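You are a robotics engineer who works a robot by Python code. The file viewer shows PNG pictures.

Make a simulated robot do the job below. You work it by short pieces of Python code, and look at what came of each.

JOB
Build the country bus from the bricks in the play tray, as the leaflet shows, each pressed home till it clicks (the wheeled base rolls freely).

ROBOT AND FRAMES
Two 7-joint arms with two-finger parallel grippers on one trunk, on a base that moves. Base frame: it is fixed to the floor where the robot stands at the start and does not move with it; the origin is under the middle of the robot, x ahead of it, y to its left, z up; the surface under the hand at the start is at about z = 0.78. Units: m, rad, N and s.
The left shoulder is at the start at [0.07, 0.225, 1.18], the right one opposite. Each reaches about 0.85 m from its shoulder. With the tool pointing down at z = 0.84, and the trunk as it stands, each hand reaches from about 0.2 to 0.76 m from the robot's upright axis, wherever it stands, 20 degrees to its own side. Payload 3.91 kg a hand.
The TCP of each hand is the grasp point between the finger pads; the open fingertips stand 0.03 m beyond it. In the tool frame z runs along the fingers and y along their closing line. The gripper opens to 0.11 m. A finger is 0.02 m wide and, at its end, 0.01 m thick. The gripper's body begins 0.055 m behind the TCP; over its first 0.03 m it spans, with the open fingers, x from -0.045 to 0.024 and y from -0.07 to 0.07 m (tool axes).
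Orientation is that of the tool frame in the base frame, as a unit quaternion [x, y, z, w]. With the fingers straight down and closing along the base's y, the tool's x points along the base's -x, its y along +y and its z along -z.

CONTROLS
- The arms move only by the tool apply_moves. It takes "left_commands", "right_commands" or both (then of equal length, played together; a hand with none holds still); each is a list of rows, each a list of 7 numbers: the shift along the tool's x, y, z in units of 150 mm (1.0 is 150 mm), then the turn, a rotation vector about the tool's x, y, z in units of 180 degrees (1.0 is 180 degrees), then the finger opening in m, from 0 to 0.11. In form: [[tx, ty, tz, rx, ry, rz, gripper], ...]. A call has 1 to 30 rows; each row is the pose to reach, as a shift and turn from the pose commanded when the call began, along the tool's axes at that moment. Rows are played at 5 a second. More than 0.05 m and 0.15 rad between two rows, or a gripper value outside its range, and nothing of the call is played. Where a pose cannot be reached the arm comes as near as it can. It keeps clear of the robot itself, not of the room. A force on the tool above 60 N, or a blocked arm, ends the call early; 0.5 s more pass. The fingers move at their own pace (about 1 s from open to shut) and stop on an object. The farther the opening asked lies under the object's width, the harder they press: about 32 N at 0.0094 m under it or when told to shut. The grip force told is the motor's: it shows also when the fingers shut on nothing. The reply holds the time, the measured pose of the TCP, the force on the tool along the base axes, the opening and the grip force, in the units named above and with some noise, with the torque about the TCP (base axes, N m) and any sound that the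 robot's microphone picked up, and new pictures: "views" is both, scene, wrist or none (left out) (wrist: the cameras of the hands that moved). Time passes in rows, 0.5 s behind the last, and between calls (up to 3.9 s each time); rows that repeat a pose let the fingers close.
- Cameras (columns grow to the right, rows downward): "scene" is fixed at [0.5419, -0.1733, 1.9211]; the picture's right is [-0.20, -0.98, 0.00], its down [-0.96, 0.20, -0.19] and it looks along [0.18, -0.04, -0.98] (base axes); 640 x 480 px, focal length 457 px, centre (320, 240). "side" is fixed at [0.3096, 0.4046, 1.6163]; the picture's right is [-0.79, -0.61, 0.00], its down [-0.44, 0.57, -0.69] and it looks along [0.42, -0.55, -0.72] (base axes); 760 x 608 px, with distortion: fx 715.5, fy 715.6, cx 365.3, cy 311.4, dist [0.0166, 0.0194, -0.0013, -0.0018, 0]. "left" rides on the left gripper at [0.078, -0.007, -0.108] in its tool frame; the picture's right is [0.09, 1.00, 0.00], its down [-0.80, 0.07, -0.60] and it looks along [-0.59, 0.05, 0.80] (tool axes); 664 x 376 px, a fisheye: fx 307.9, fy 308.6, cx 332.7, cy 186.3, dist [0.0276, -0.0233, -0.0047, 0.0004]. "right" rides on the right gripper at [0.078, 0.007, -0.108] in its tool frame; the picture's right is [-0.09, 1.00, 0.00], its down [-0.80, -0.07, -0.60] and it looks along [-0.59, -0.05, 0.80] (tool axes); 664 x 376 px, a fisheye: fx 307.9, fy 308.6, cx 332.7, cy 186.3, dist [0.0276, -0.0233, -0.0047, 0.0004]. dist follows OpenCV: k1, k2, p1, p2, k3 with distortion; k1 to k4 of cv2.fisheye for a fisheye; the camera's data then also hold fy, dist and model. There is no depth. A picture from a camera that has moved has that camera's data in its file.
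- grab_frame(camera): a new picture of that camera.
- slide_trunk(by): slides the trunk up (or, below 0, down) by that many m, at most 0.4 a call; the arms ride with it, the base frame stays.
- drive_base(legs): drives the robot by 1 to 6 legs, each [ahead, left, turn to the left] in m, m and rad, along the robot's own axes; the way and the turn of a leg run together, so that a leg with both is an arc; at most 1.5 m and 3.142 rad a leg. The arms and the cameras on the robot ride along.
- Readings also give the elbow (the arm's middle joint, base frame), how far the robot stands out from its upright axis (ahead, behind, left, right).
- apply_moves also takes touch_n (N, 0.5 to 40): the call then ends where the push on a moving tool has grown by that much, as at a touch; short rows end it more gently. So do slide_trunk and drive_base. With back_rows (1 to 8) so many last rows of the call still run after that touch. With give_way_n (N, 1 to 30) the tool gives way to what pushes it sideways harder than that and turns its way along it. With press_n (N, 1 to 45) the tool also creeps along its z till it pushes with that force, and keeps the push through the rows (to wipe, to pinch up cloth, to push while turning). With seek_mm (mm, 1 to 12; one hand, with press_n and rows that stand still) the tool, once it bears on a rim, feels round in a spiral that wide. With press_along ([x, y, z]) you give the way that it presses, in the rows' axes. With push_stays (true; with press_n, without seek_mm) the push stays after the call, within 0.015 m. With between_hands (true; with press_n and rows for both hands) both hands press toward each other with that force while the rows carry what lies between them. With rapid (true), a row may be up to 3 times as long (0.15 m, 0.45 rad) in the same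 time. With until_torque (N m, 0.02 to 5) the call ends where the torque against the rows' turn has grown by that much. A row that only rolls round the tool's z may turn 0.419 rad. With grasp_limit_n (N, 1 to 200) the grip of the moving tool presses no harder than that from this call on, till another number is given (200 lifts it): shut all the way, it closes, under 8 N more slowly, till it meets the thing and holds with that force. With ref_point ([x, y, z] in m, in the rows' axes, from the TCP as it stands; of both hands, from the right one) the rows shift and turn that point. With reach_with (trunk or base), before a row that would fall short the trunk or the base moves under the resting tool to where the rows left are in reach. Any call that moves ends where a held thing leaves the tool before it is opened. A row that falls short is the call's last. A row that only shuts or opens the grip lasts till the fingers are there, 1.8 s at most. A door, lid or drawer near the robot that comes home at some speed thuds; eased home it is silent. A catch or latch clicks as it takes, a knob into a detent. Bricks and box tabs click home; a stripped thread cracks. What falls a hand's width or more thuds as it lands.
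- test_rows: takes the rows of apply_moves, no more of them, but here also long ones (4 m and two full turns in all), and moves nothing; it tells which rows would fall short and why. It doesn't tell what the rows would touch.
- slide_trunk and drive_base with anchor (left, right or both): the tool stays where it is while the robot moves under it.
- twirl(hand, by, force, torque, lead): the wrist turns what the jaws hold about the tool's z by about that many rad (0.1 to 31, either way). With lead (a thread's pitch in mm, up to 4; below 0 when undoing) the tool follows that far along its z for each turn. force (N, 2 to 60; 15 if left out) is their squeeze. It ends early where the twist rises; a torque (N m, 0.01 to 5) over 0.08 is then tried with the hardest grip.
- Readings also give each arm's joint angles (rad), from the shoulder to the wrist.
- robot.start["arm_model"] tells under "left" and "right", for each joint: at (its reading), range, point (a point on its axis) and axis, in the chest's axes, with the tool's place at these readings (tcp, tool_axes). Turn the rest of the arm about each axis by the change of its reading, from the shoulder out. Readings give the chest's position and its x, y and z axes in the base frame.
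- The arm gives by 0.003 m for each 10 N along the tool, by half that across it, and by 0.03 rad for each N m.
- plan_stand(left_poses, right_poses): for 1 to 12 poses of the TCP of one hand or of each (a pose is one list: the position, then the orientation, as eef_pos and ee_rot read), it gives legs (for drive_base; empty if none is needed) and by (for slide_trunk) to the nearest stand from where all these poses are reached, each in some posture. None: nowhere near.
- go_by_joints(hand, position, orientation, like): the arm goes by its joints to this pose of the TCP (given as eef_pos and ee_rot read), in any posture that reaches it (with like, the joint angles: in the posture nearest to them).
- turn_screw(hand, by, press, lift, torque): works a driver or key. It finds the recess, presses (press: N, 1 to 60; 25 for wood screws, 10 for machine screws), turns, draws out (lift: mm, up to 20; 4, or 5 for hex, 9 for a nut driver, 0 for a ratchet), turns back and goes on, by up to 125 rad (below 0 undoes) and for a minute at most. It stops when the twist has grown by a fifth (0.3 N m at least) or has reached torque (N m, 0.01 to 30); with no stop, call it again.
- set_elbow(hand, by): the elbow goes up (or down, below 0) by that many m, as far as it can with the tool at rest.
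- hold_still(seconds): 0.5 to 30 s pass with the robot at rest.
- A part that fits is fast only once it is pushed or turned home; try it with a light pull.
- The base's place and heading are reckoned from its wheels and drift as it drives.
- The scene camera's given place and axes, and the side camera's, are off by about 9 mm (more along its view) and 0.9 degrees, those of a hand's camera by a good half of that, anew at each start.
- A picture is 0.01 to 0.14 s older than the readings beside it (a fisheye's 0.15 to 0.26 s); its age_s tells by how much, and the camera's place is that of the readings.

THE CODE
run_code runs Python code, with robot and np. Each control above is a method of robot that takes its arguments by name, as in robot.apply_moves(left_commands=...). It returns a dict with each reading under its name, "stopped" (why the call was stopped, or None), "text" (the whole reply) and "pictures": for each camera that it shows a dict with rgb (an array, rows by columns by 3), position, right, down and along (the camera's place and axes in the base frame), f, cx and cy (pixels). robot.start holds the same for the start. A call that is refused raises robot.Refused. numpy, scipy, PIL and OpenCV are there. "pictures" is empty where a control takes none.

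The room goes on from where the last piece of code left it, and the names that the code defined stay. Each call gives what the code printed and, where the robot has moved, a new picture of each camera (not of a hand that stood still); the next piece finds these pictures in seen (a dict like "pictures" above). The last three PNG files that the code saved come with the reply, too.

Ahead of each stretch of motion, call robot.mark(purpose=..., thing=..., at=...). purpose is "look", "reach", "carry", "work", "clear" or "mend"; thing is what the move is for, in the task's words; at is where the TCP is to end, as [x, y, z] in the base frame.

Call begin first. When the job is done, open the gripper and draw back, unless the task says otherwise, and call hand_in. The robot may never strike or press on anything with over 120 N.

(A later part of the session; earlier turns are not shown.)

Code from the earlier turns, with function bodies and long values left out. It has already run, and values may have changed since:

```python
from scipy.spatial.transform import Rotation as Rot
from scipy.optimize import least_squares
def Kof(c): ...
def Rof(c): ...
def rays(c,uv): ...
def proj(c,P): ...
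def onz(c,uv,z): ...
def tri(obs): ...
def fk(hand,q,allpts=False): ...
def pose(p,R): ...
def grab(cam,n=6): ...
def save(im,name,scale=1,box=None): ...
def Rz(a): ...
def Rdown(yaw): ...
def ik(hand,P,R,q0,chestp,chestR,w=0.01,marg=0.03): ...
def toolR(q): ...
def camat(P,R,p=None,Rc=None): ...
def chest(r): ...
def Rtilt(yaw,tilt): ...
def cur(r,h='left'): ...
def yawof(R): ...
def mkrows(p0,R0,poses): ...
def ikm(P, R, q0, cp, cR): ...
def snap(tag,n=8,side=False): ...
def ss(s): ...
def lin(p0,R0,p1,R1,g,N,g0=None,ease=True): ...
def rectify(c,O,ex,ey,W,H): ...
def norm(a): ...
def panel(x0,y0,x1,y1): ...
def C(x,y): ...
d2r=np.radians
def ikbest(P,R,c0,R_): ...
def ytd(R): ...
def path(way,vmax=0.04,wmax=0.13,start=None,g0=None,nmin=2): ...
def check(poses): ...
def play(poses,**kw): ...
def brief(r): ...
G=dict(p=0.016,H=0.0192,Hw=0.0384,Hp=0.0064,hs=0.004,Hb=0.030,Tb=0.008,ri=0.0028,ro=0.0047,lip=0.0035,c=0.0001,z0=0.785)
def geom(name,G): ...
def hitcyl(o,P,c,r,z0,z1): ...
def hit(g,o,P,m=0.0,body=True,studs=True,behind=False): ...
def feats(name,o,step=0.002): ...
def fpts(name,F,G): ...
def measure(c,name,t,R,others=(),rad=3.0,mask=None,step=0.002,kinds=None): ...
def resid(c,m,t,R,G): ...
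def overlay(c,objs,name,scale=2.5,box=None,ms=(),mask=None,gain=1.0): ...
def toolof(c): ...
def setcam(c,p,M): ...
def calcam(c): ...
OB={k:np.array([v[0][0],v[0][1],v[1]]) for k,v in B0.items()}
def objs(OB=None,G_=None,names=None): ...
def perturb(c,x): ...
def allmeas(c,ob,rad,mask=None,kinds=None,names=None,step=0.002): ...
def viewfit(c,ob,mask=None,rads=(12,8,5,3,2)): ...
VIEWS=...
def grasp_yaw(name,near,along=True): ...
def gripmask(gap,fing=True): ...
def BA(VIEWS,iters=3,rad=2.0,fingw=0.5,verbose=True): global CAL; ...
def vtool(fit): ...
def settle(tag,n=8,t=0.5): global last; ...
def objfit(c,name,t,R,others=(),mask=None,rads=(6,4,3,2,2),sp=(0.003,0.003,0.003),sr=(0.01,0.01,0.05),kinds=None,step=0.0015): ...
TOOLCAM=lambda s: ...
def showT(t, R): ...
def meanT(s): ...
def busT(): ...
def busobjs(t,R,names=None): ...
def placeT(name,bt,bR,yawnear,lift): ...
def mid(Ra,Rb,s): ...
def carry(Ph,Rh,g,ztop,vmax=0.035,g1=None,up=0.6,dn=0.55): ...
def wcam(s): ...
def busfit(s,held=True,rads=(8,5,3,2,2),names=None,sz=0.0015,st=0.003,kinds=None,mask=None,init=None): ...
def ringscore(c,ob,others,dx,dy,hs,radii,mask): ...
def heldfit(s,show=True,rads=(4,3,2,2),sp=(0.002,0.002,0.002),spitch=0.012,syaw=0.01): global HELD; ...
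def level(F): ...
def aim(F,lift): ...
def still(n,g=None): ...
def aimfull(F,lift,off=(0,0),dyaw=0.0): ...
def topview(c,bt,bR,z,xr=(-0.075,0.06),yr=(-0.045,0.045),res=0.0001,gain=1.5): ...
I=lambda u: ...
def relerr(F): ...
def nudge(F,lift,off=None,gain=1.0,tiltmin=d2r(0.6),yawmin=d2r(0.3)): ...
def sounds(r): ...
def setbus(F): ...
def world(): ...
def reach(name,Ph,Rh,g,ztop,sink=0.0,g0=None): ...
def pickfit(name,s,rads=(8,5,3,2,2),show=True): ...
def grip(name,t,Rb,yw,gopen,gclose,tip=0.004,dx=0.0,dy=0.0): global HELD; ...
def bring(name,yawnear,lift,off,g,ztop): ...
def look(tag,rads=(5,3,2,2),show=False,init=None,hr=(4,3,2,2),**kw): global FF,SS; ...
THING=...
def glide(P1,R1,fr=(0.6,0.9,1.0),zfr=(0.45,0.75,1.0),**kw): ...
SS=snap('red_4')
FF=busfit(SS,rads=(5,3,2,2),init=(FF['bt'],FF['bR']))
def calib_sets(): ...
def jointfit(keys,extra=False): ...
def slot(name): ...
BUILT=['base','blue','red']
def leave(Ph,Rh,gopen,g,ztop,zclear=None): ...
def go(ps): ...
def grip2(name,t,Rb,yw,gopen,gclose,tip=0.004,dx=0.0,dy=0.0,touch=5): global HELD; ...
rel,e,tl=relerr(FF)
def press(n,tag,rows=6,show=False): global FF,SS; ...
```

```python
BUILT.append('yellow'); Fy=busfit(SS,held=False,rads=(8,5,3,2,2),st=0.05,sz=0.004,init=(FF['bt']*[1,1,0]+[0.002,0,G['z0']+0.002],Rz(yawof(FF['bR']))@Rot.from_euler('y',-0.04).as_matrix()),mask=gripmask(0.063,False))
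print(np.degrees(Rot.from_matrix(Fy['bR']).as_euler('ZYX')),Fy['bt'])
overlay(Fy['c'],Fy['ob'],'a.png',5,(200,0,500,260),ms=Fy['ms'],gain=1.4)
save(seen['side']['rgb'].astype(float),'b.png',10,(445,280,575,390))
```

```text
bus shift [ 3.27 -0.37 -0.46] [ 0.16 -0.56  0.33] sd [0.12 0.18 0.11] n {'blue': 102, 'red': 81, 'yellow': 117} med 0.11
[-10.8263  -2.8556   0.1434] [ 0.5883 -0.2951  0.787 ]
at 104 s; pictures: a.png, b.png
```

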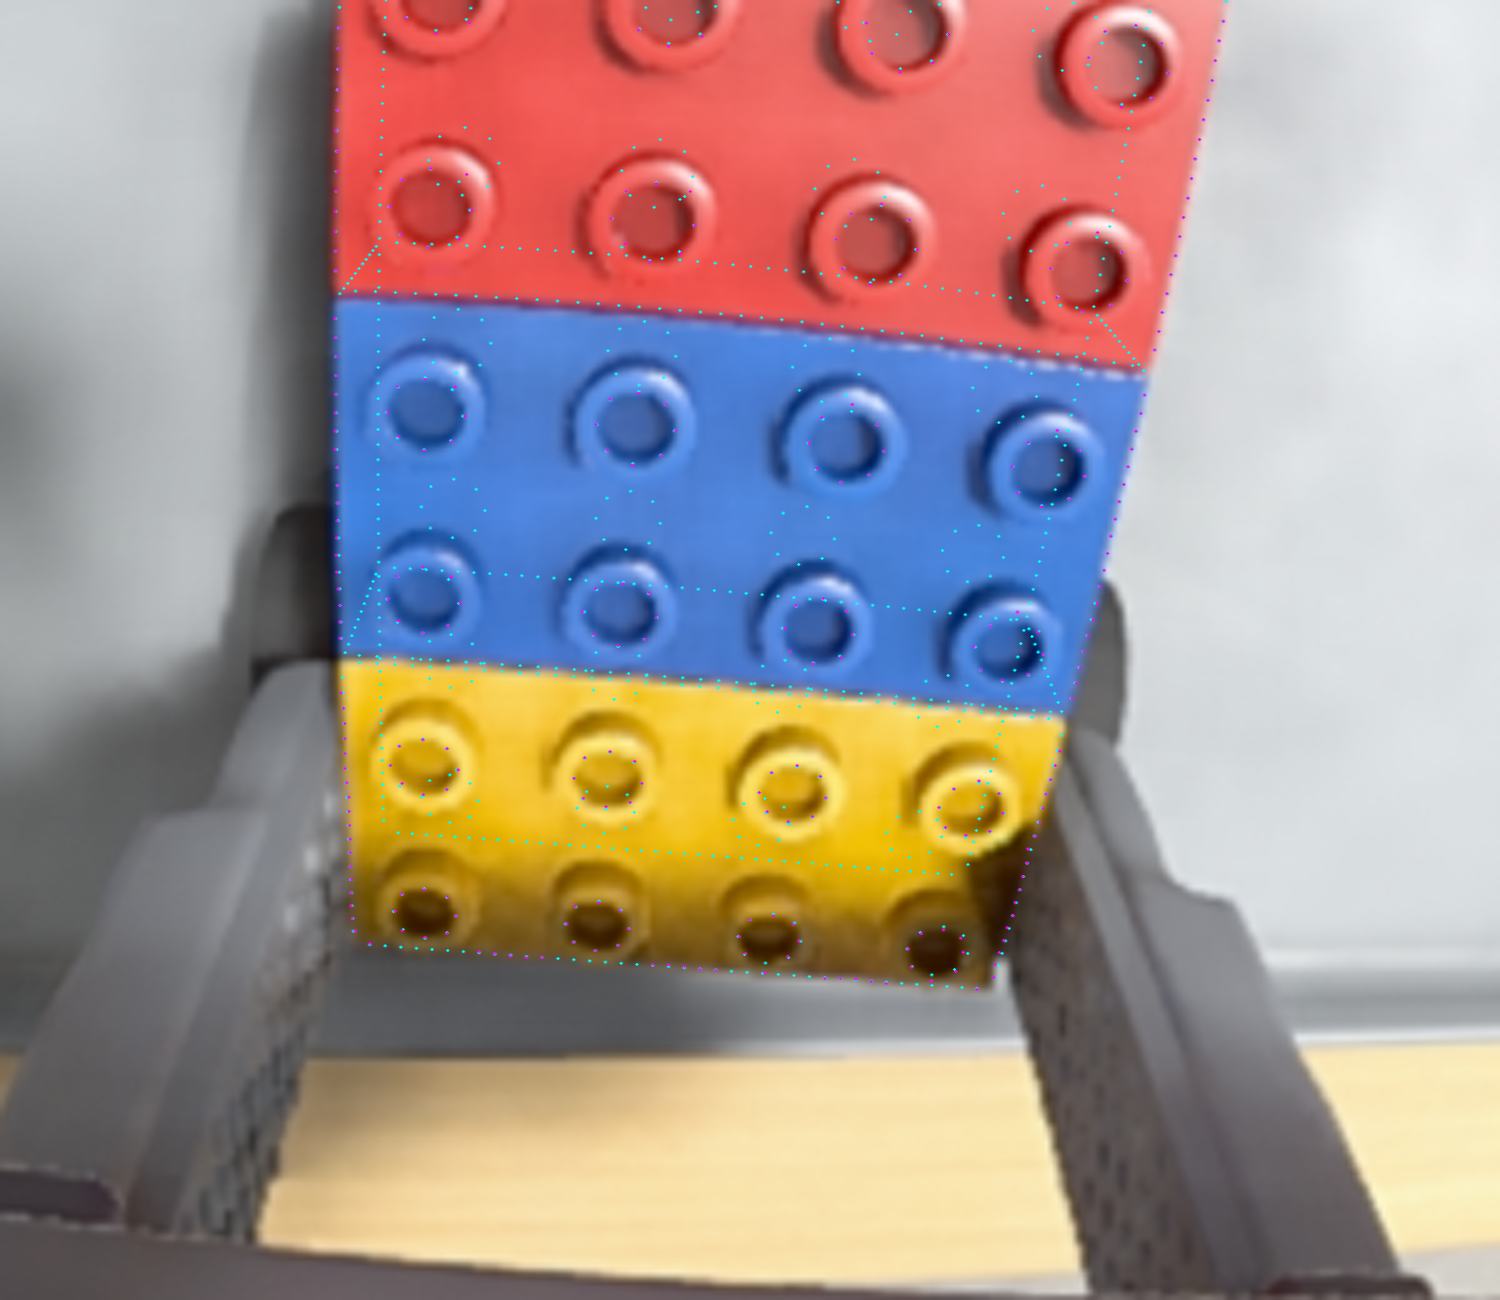

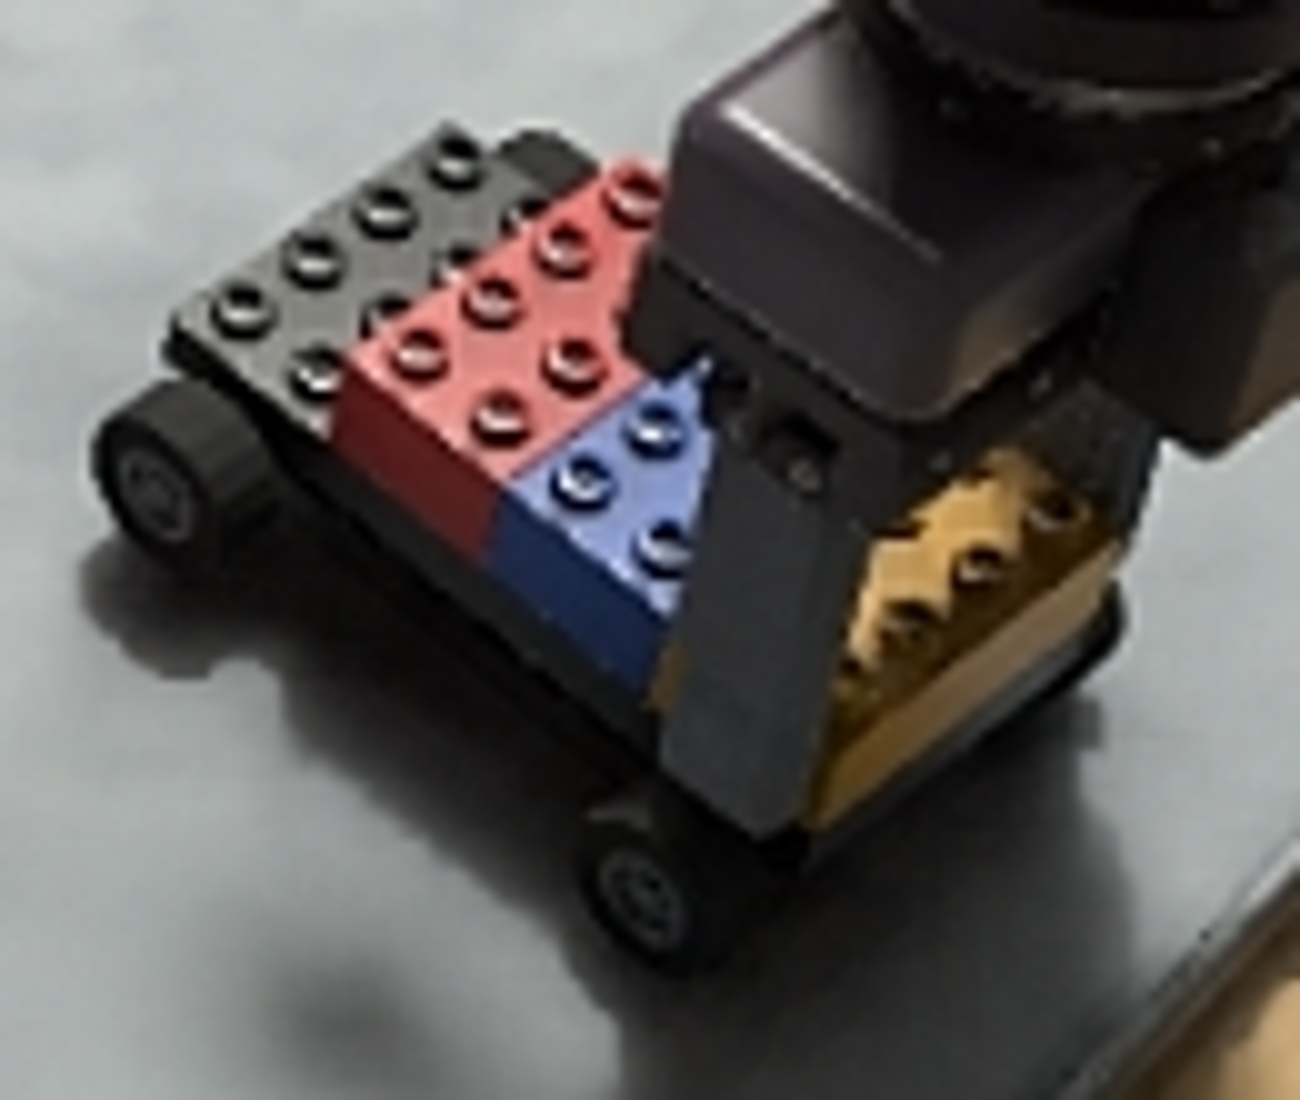

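```python
o=OB['slope']; yw=(o[2]+np.pi)%(2*np.pi)-np.pi; Ph=np.array([o[0],o[1],0.862])
robot.mark(purpose="clear",thing=THING['yellow'],at=[0.536,-0.284,0.875])
ps=leave(Ph,Rdown(yw),0.072,0.048,0.89)
Rq=ps[0][1]@Rot.from_rotvec([0,-d2r(2.2),0]).as_matrix()
ps=[(ps[0][0]-[0,0,0.002],ps[0][1],0.05),(ps[0][0],Rq,0.05),(ps[1][0],Rq,0.072)]+ps[2:]
robot.mark(purpose="reach",thing=THING['slope'],at=[float(o[0]),float(o[1]),0.823])
r=go(ps)
s24=settle('slope_hover'); t,Rb=pickfit('slope',s24)
# where is the bus now? side camera
SIDE=VIEWS[0]['fit']
def sidebus(init=None,show=True):
    c,_=grab('side',3); c={**SIDE,'rgb':c['rgb']}; t0,R0=init or busT(); x=np.zeros(3)
    ap=lambda x:(t0+[x[0],x[1],0],Rz(x[2])@R0)
    for rad in(5,3,2,1.5):
        ms=allmeas(c,busobjs(*ap(x)),rad,None,kinds=(0,2,4) if rad>2 else None)
        def f(x):
            D={n:(t,R_) for n,t,R_ in busobjs(*ap(x))}; return np.concatenate([resid(c,m,*D[m['name']],G)*m['w'] for m in ms]+[x/0.02])
        x=least_squares(f,x,loss='cauchy',f_scale=0.5,x_scale=0.001).x
    print('side: bus at',ap(x)[0],np.degrees(yawof(ap(x)[1])).round(2))
    if show: overlay(c,busobjs(*ap(x)),'b.png',7,(435,240,585,390),gain=1.3)
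    return ap(x)
sb=sidebus()
```

```text
t 108.0 p [ 0.5785 -0.12    0.8615] yaw -72.5 tilt [-0.35  0.11  0.  ] F [0.7, -0.2, 0.8] T [-0.01, -0.03, -0.02] gap 0.0478 grip 0.1 q [0.719, 1.895, -1.55, 2.0, -0.738, -0.066, -1.751] stopped None {}
[]
slope moved [-0.44  1.33  0.14] yaw -0.22 med 0.17 n 133
side: bus at [ 0.5861 -0.2933  0.7853] -11.07
at 108 s; pictures: scene, left, side, a.png, b.png
```

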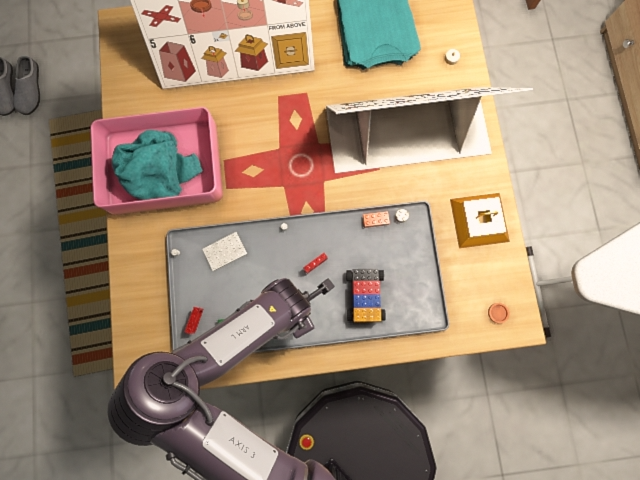

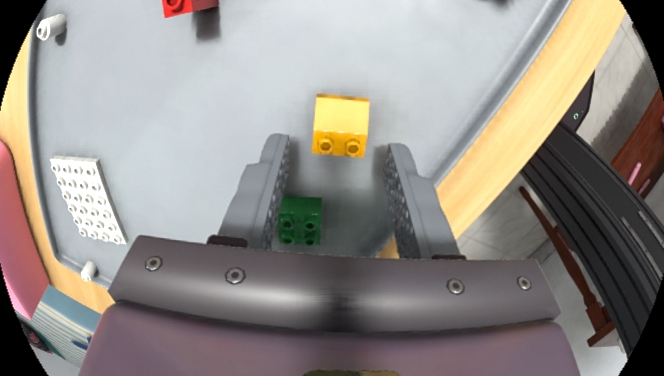

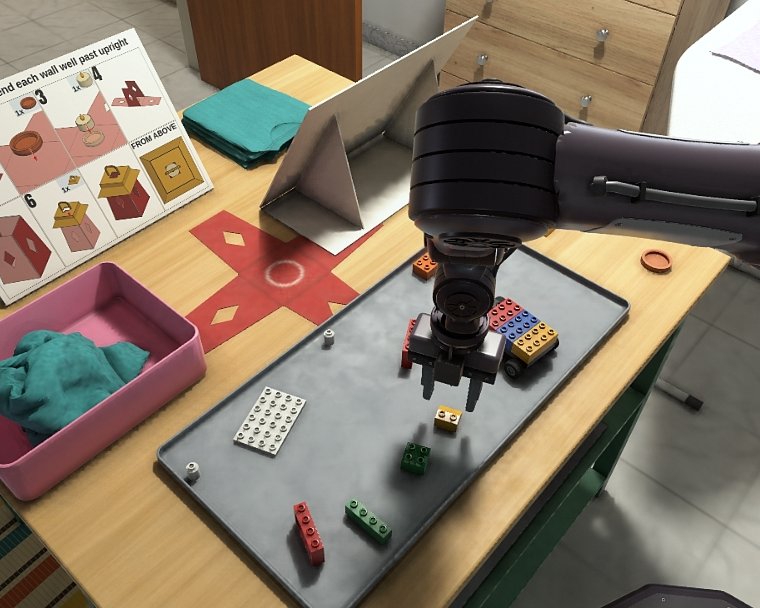

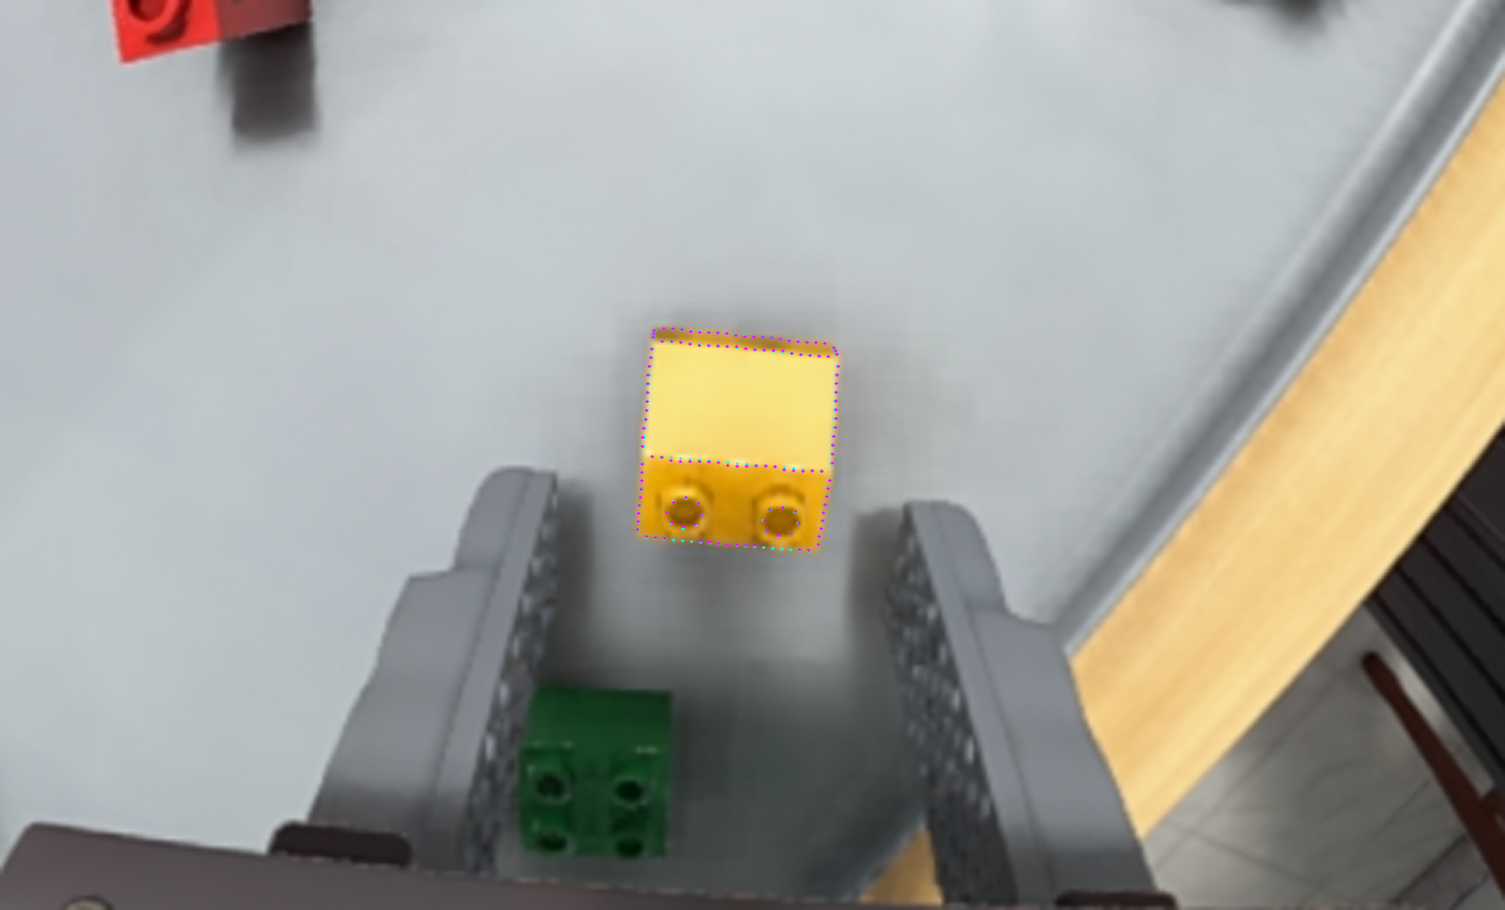

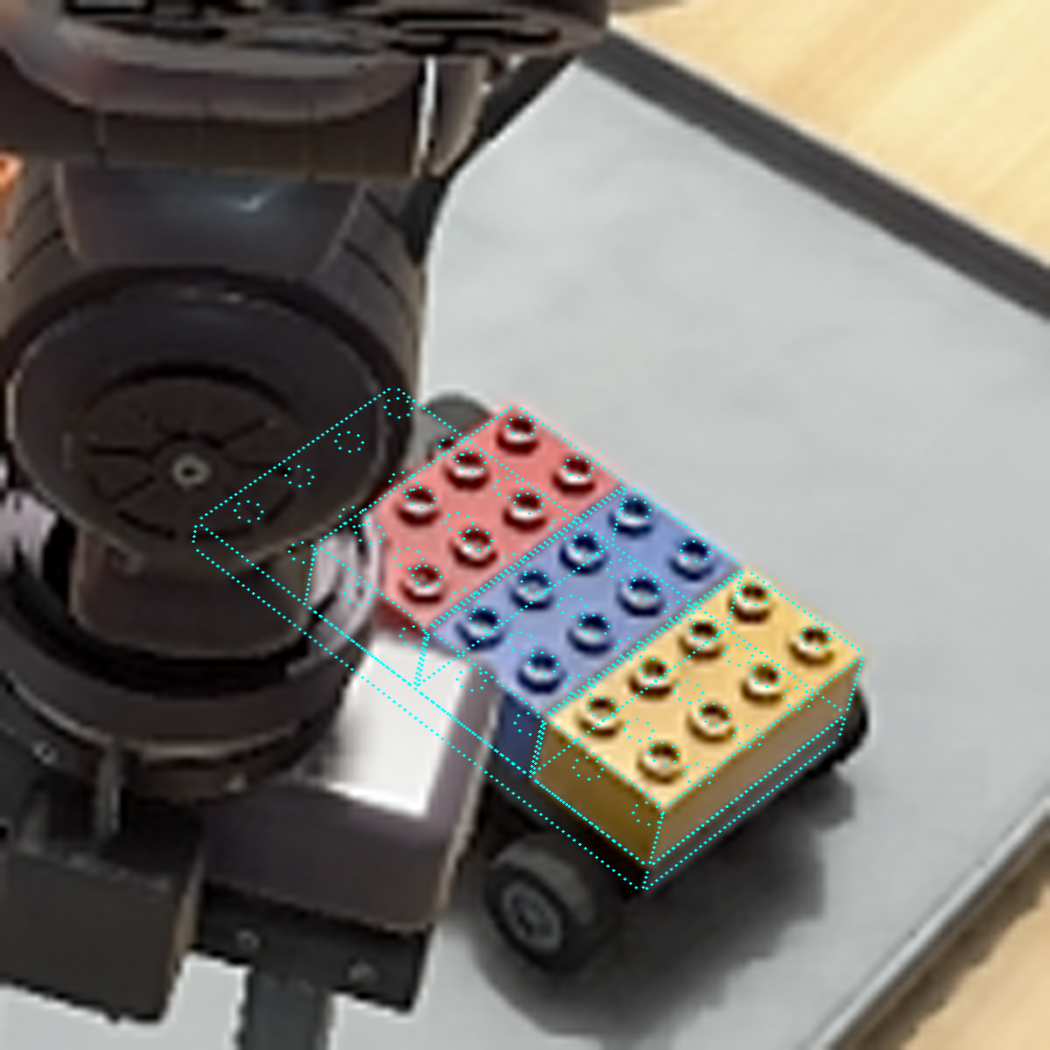

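```python
S2W=np.array([-0.0025,-0.0016])
OB['base']=np.r_[sb[0][:2]+S2W,yawof(sb[1])]
r=grip('slope',t,Rb,yawof(Rb),0.044,0.018,tip=0.0075,dx=-0.003)
if 0.028<r['left_finger_gap']<0.034:
    r=bring('slope',d2r(-11),0.015,(0.0065,0),0.018,0.902)
    F=look('slope_1',rads=(7,5,3,2,2),show=True)
```

```text
t 110.4 p [ 0.5731 -0.1164  0.8206] yaw -73.01 tilt [ 0.04  0.25 -0.  ] F [-0.3, -0.8, 1.0] T [0.0, 0.01, 0.03] gap 0.0303 grip 32.5 q [0.672, 1.801, -1.614, 1.925, -0.627, -0.106, -1.768] stopped None {}
[]
t 113.5 p [ 0.6333 -0.3082  0.868 ] yaw -11.48 tilt [ 0.11 -0.01  0.  ] F [0.3, 1.0, 0.8] T [0.01, 0.03, -0.01] gap 0.0304 grip 32.4 q [0.892, 1.353, -1.258, 1.63, -1.223, -0.159, -0.532] stopped None {}
[]
F [0.1, -0.13, -0.33] []
held t(mm) [ 3.23  0.02 36.78] yaw 0.25 tilt -0.63 0.03 med 0.22 sd [0.18 0.07 0.34]
bus shift [ 1.73 -0.03 -0.67] [0.   0.   0.09] sd [0.47 0.25 0.56] n {'base': 19, 'blue': 24, 'red': 30} med 0.12
held - slot (bus axes, mm) [ 4.61 -2.57 15.14] yaw -0.26 tilt [-0.65  0.13]
at 114 s; pictures: scene, left, side, a.png
```

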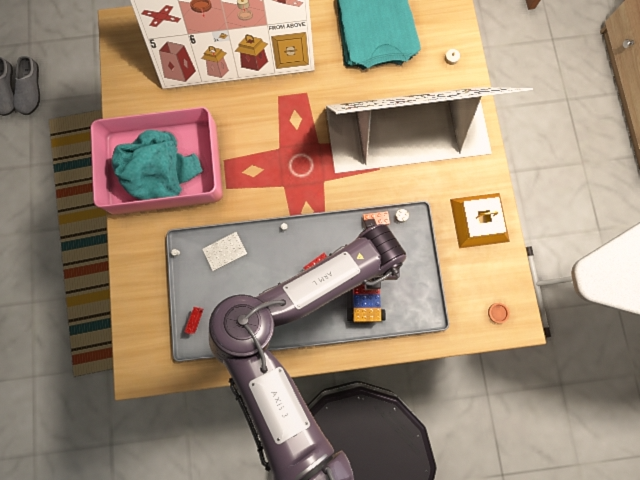

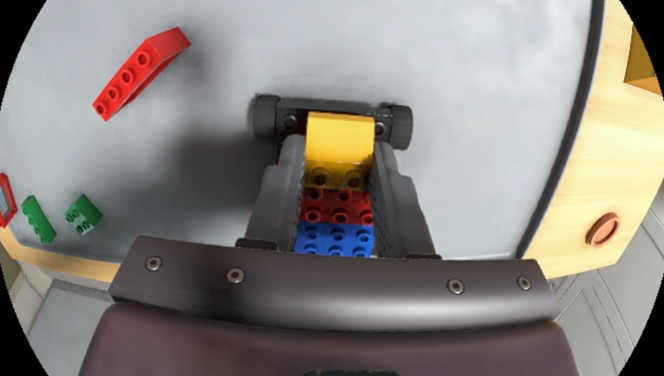

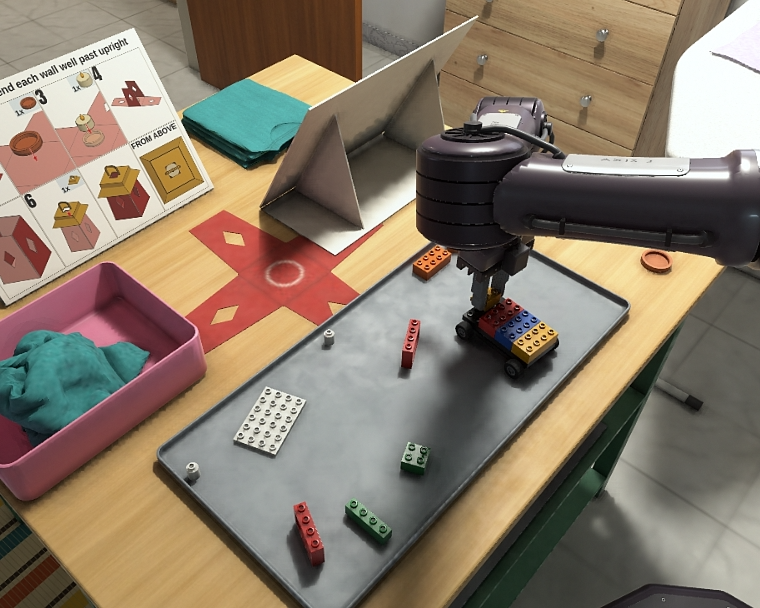

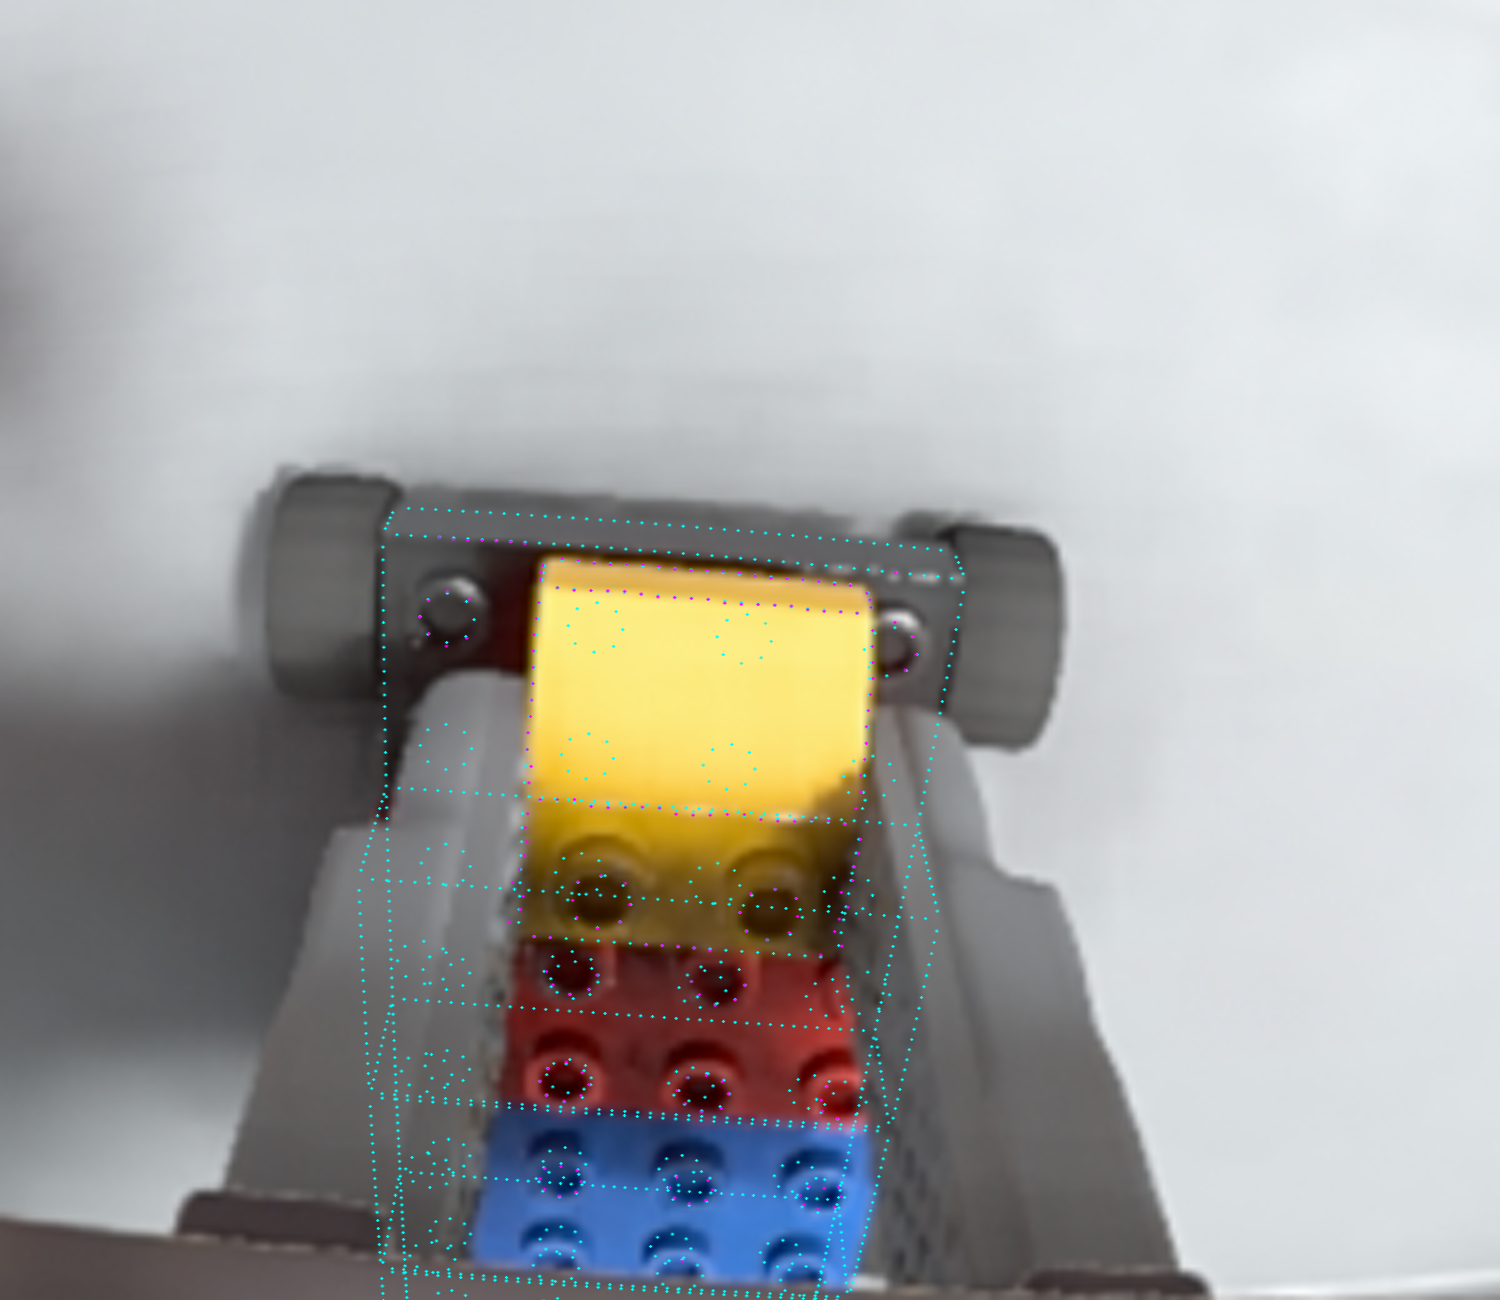

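```python
glide(*nudge(FF,0.0072,off=(-0.0001,0.0001)))
F=look('slope_2',init=(FF['bt'],FF['bR']))
rel,e,tl=relerr(FF)
if np.abs(rel[:2]).max()<0.0012:
    robot.mark(purpose="work",thing=THING['slope'],at=[float(x) for x in placeT('slope',*busT(),d2r(-11),0)[0]])
    glide(*nudge(FF,0.0022,off=(-0.0005,0.0001)),fr=(1,1),zfr=(0.45,1))
    F=look('slope_3',init=(FF['bt'],FF['bR']),show=True)
```

```text
F [0.07, 0.06, -0.65] []
held t(mm) [ 3.23  0.02 36.75] yaw 0.25 tilt -0.59 0.03 med 0.21 sd [0.17 0.07 0.33]
bus shift [-1.88  1.3   0.01] [-0.01  0.   -0.15] sd [0.38 0.26 0.47] n {'base': 46, 'blue': 19, 'red': 32} med 0.16
held - slot (bus axes, mm) [0.98 0.25 7.78] yaw -0.15 tilt [ 0.   -0.33]
F [0.46, 1.35, 6.87] []
held t(mm) [ 3.21  0.   36.69] yaw 0.21 tilt -0.43 0.03 med 0.19 sd [0.18 0.07 0.34]
bus shift [ 0.57 -1.59  0.29] [ 0.   -0.02  0.11] sd [0.48 0.26 0.53] n {'base': 20, 'blue': 19, 'red': 32} med 0.1
held - slot (bus axes, mm) [0.44 0.04 3.84] yaw -0.04 tilt [-0.21 -0.24]
at 117 s; pictures: scene, left, side, a.png
```

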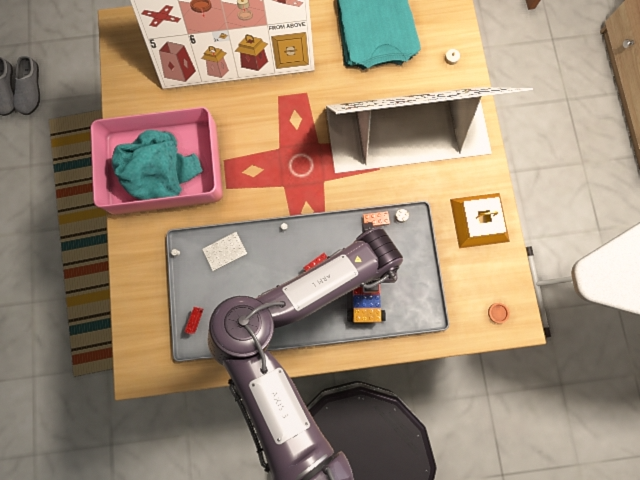

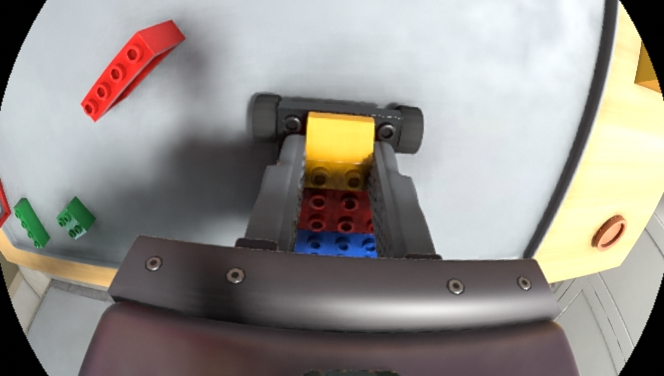

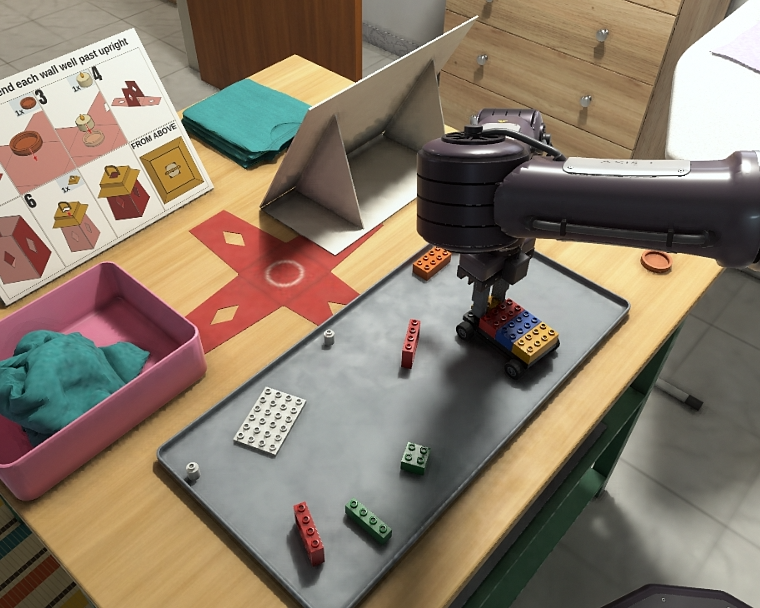

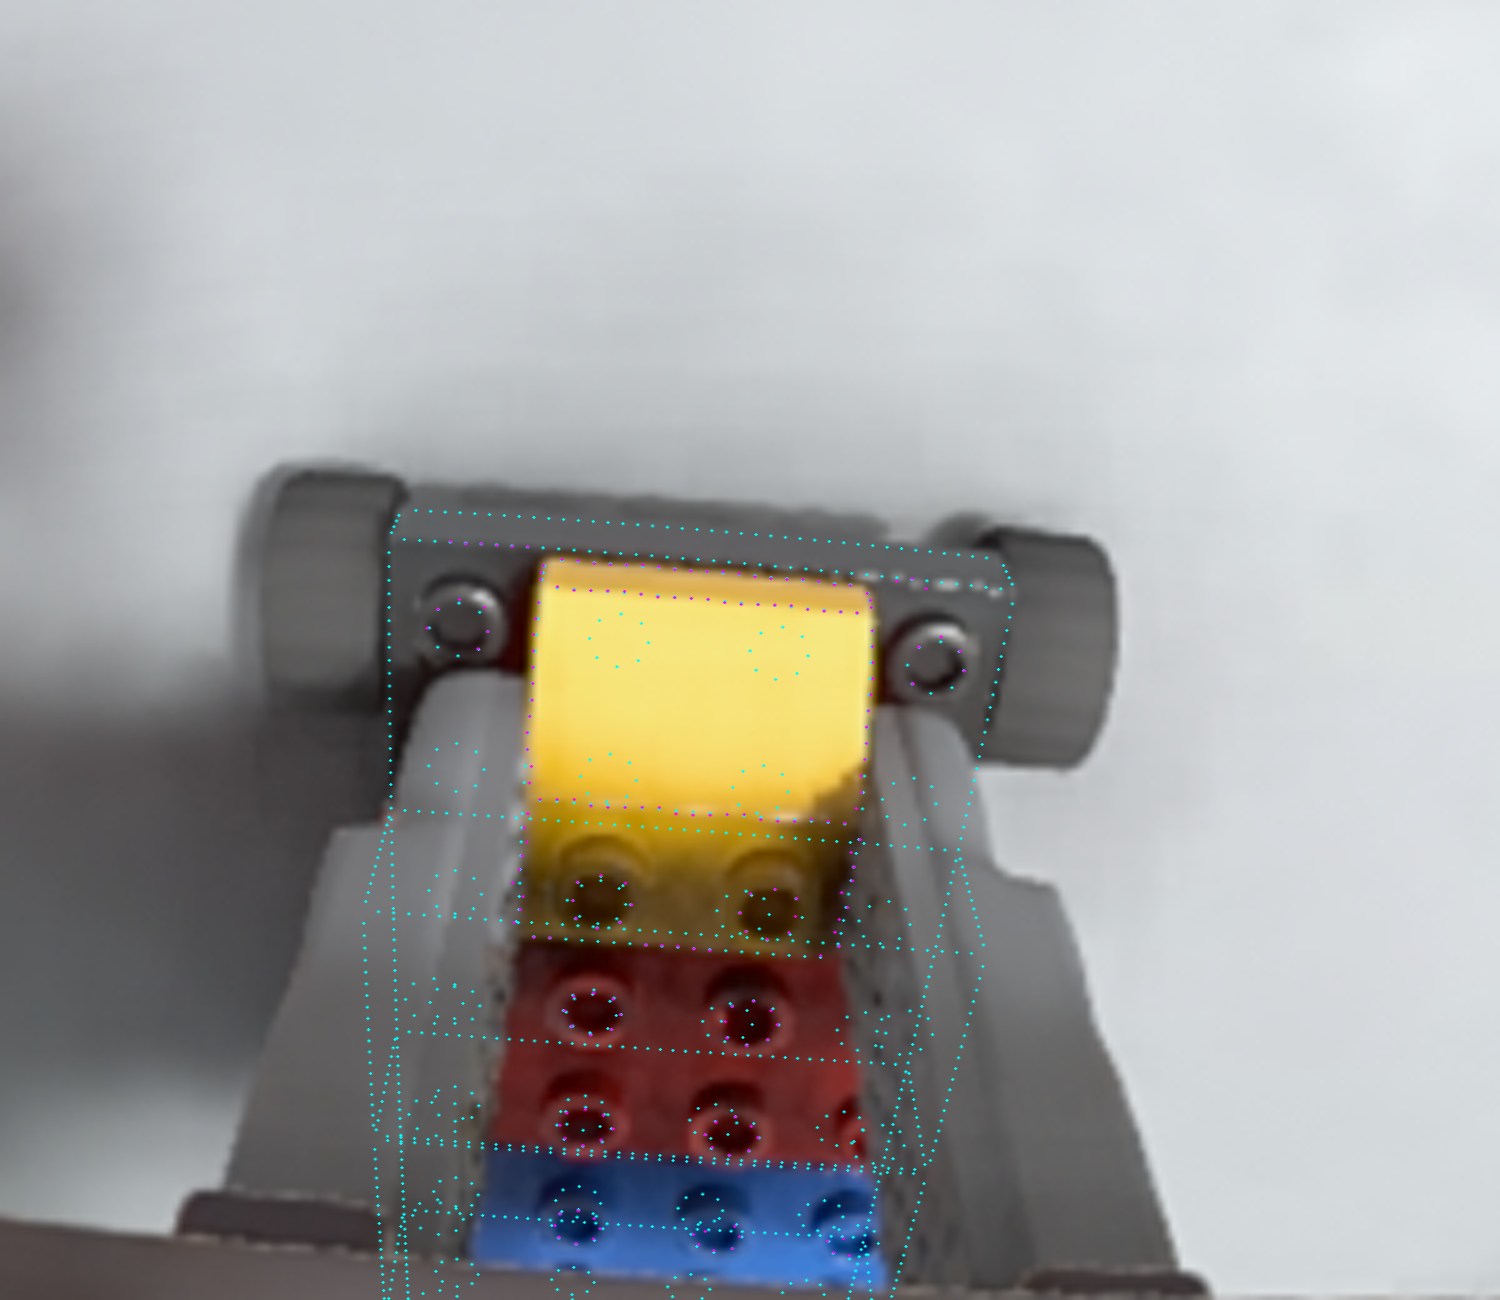

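```python
r=press(20,'slope_4',rows=5)
```

```text
t 118.3 p [ 0.628  -0.3032  0.8538] yaw -11.25 tilt [-0.21  0.25  0.  ] F [0.3, 2.9, 20.1] T [0.17, -0.17, 0.05] gap 0.0304 grip 31.8 q [0.857, 1.344, -1.271, 1.618, -1.169, -0.166, -0.541] stopped None {'heard': 'click'}
['heard: click'] [0.63, 2.75, 14.03]
held t(mm) [ 3.15  0.   36.83] yaw 0.21 tilt -0.46 0.02 med 0.21 sd [0.18 0.07 0.36]
bus shift [ 0.36  0.25 -0.28] [ 0.    0.02 -0.12] sd [0.52 0.28 0.6 ] n {'base': 18, 'blue': 9, 'red': 32} med 0.11
held - slot (bus axes, mm) [0.03 0.02 0.11] yaw 0.14 tilt [-0.71 -0.21]
at 118 s; pictures: scene, left, side
```

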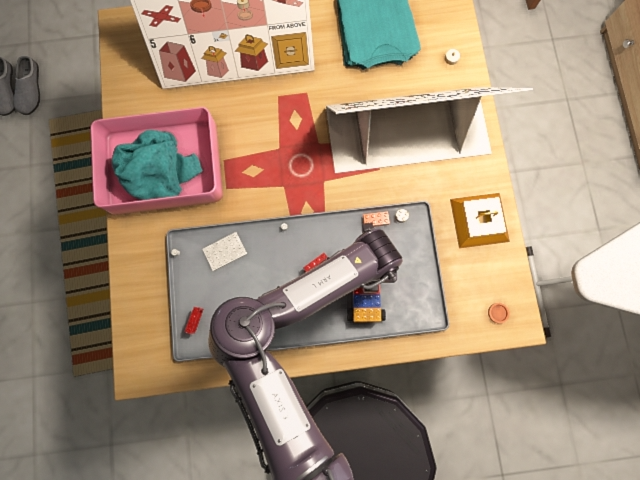

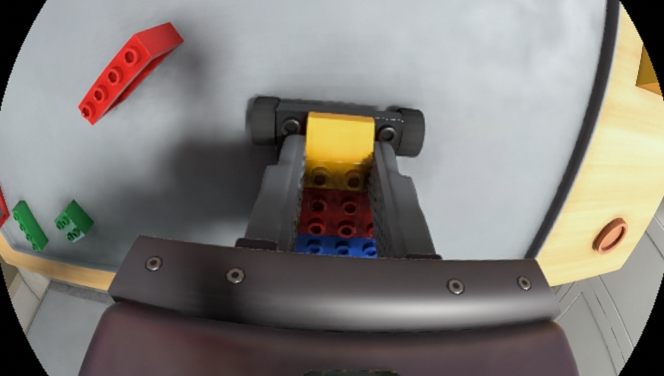

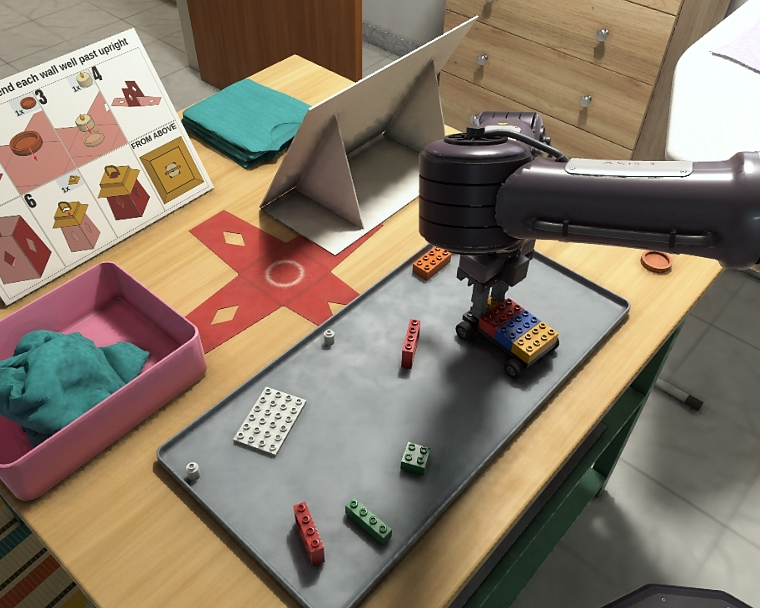

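```python
BUILT.append('slope'); OB['base']=np.r_[FF['bt'][:2]+[-0.001,0.0005],yawof(FF['bR'])]
_slot=slot
def slot(name):
    if name in('w1','w2'): return np.array([3.5*G['p'],(1.5 if name=='w1' else -1.5)*G['p'],G['Hb']]),np.eye(3)
    return _slot(name)
o=OB['w1']; Rh=Rdown(d2r(15)); Ph=np.array([o[0],o[1],0.858])+Rh@[0.004,0,0]
robot.mark(purpose="clear",thing=THING['slope'],at=[0.627,-0.302,0.877])
ps=leave(Ph,Rh,0.040,0.032,0.89)
robot.mark(purpose="reach",thing=THING['w1'],at=[float(o[0]),float(o[1]),0.823])
r=go(ps)
s25=settle('w1_hover'); t,Rb=pickfit('w1',s25,show=False)
c,P,R=wcam(s25); overlay(c,[('w1',t,Rb)],'a.png',8,(250,50,430,190))
sb=sidebus()
```

```text
t 122.5 p [ 0.799  -0.128   0.8567] yaw 14.82 tilt [ 0.29 -0.42  0.  ] F [0.0, -0.5, -0.7] T [0.05, 0.01, 0.03] gap 0.0318 grip 0.0 q [0.808, 1.37, -1.234, 0.866, -1.164, 0.159, -0.801] stopped None {}
[]
w1 moved [-0.17 -2.85  0.05] yaw -0.0 med 0.47 n 58
side: bus at [ 0.5845 -0.2931  0.7853] -11.16
at 123 s; pictures: scene, left, side, a.png, b.png
```

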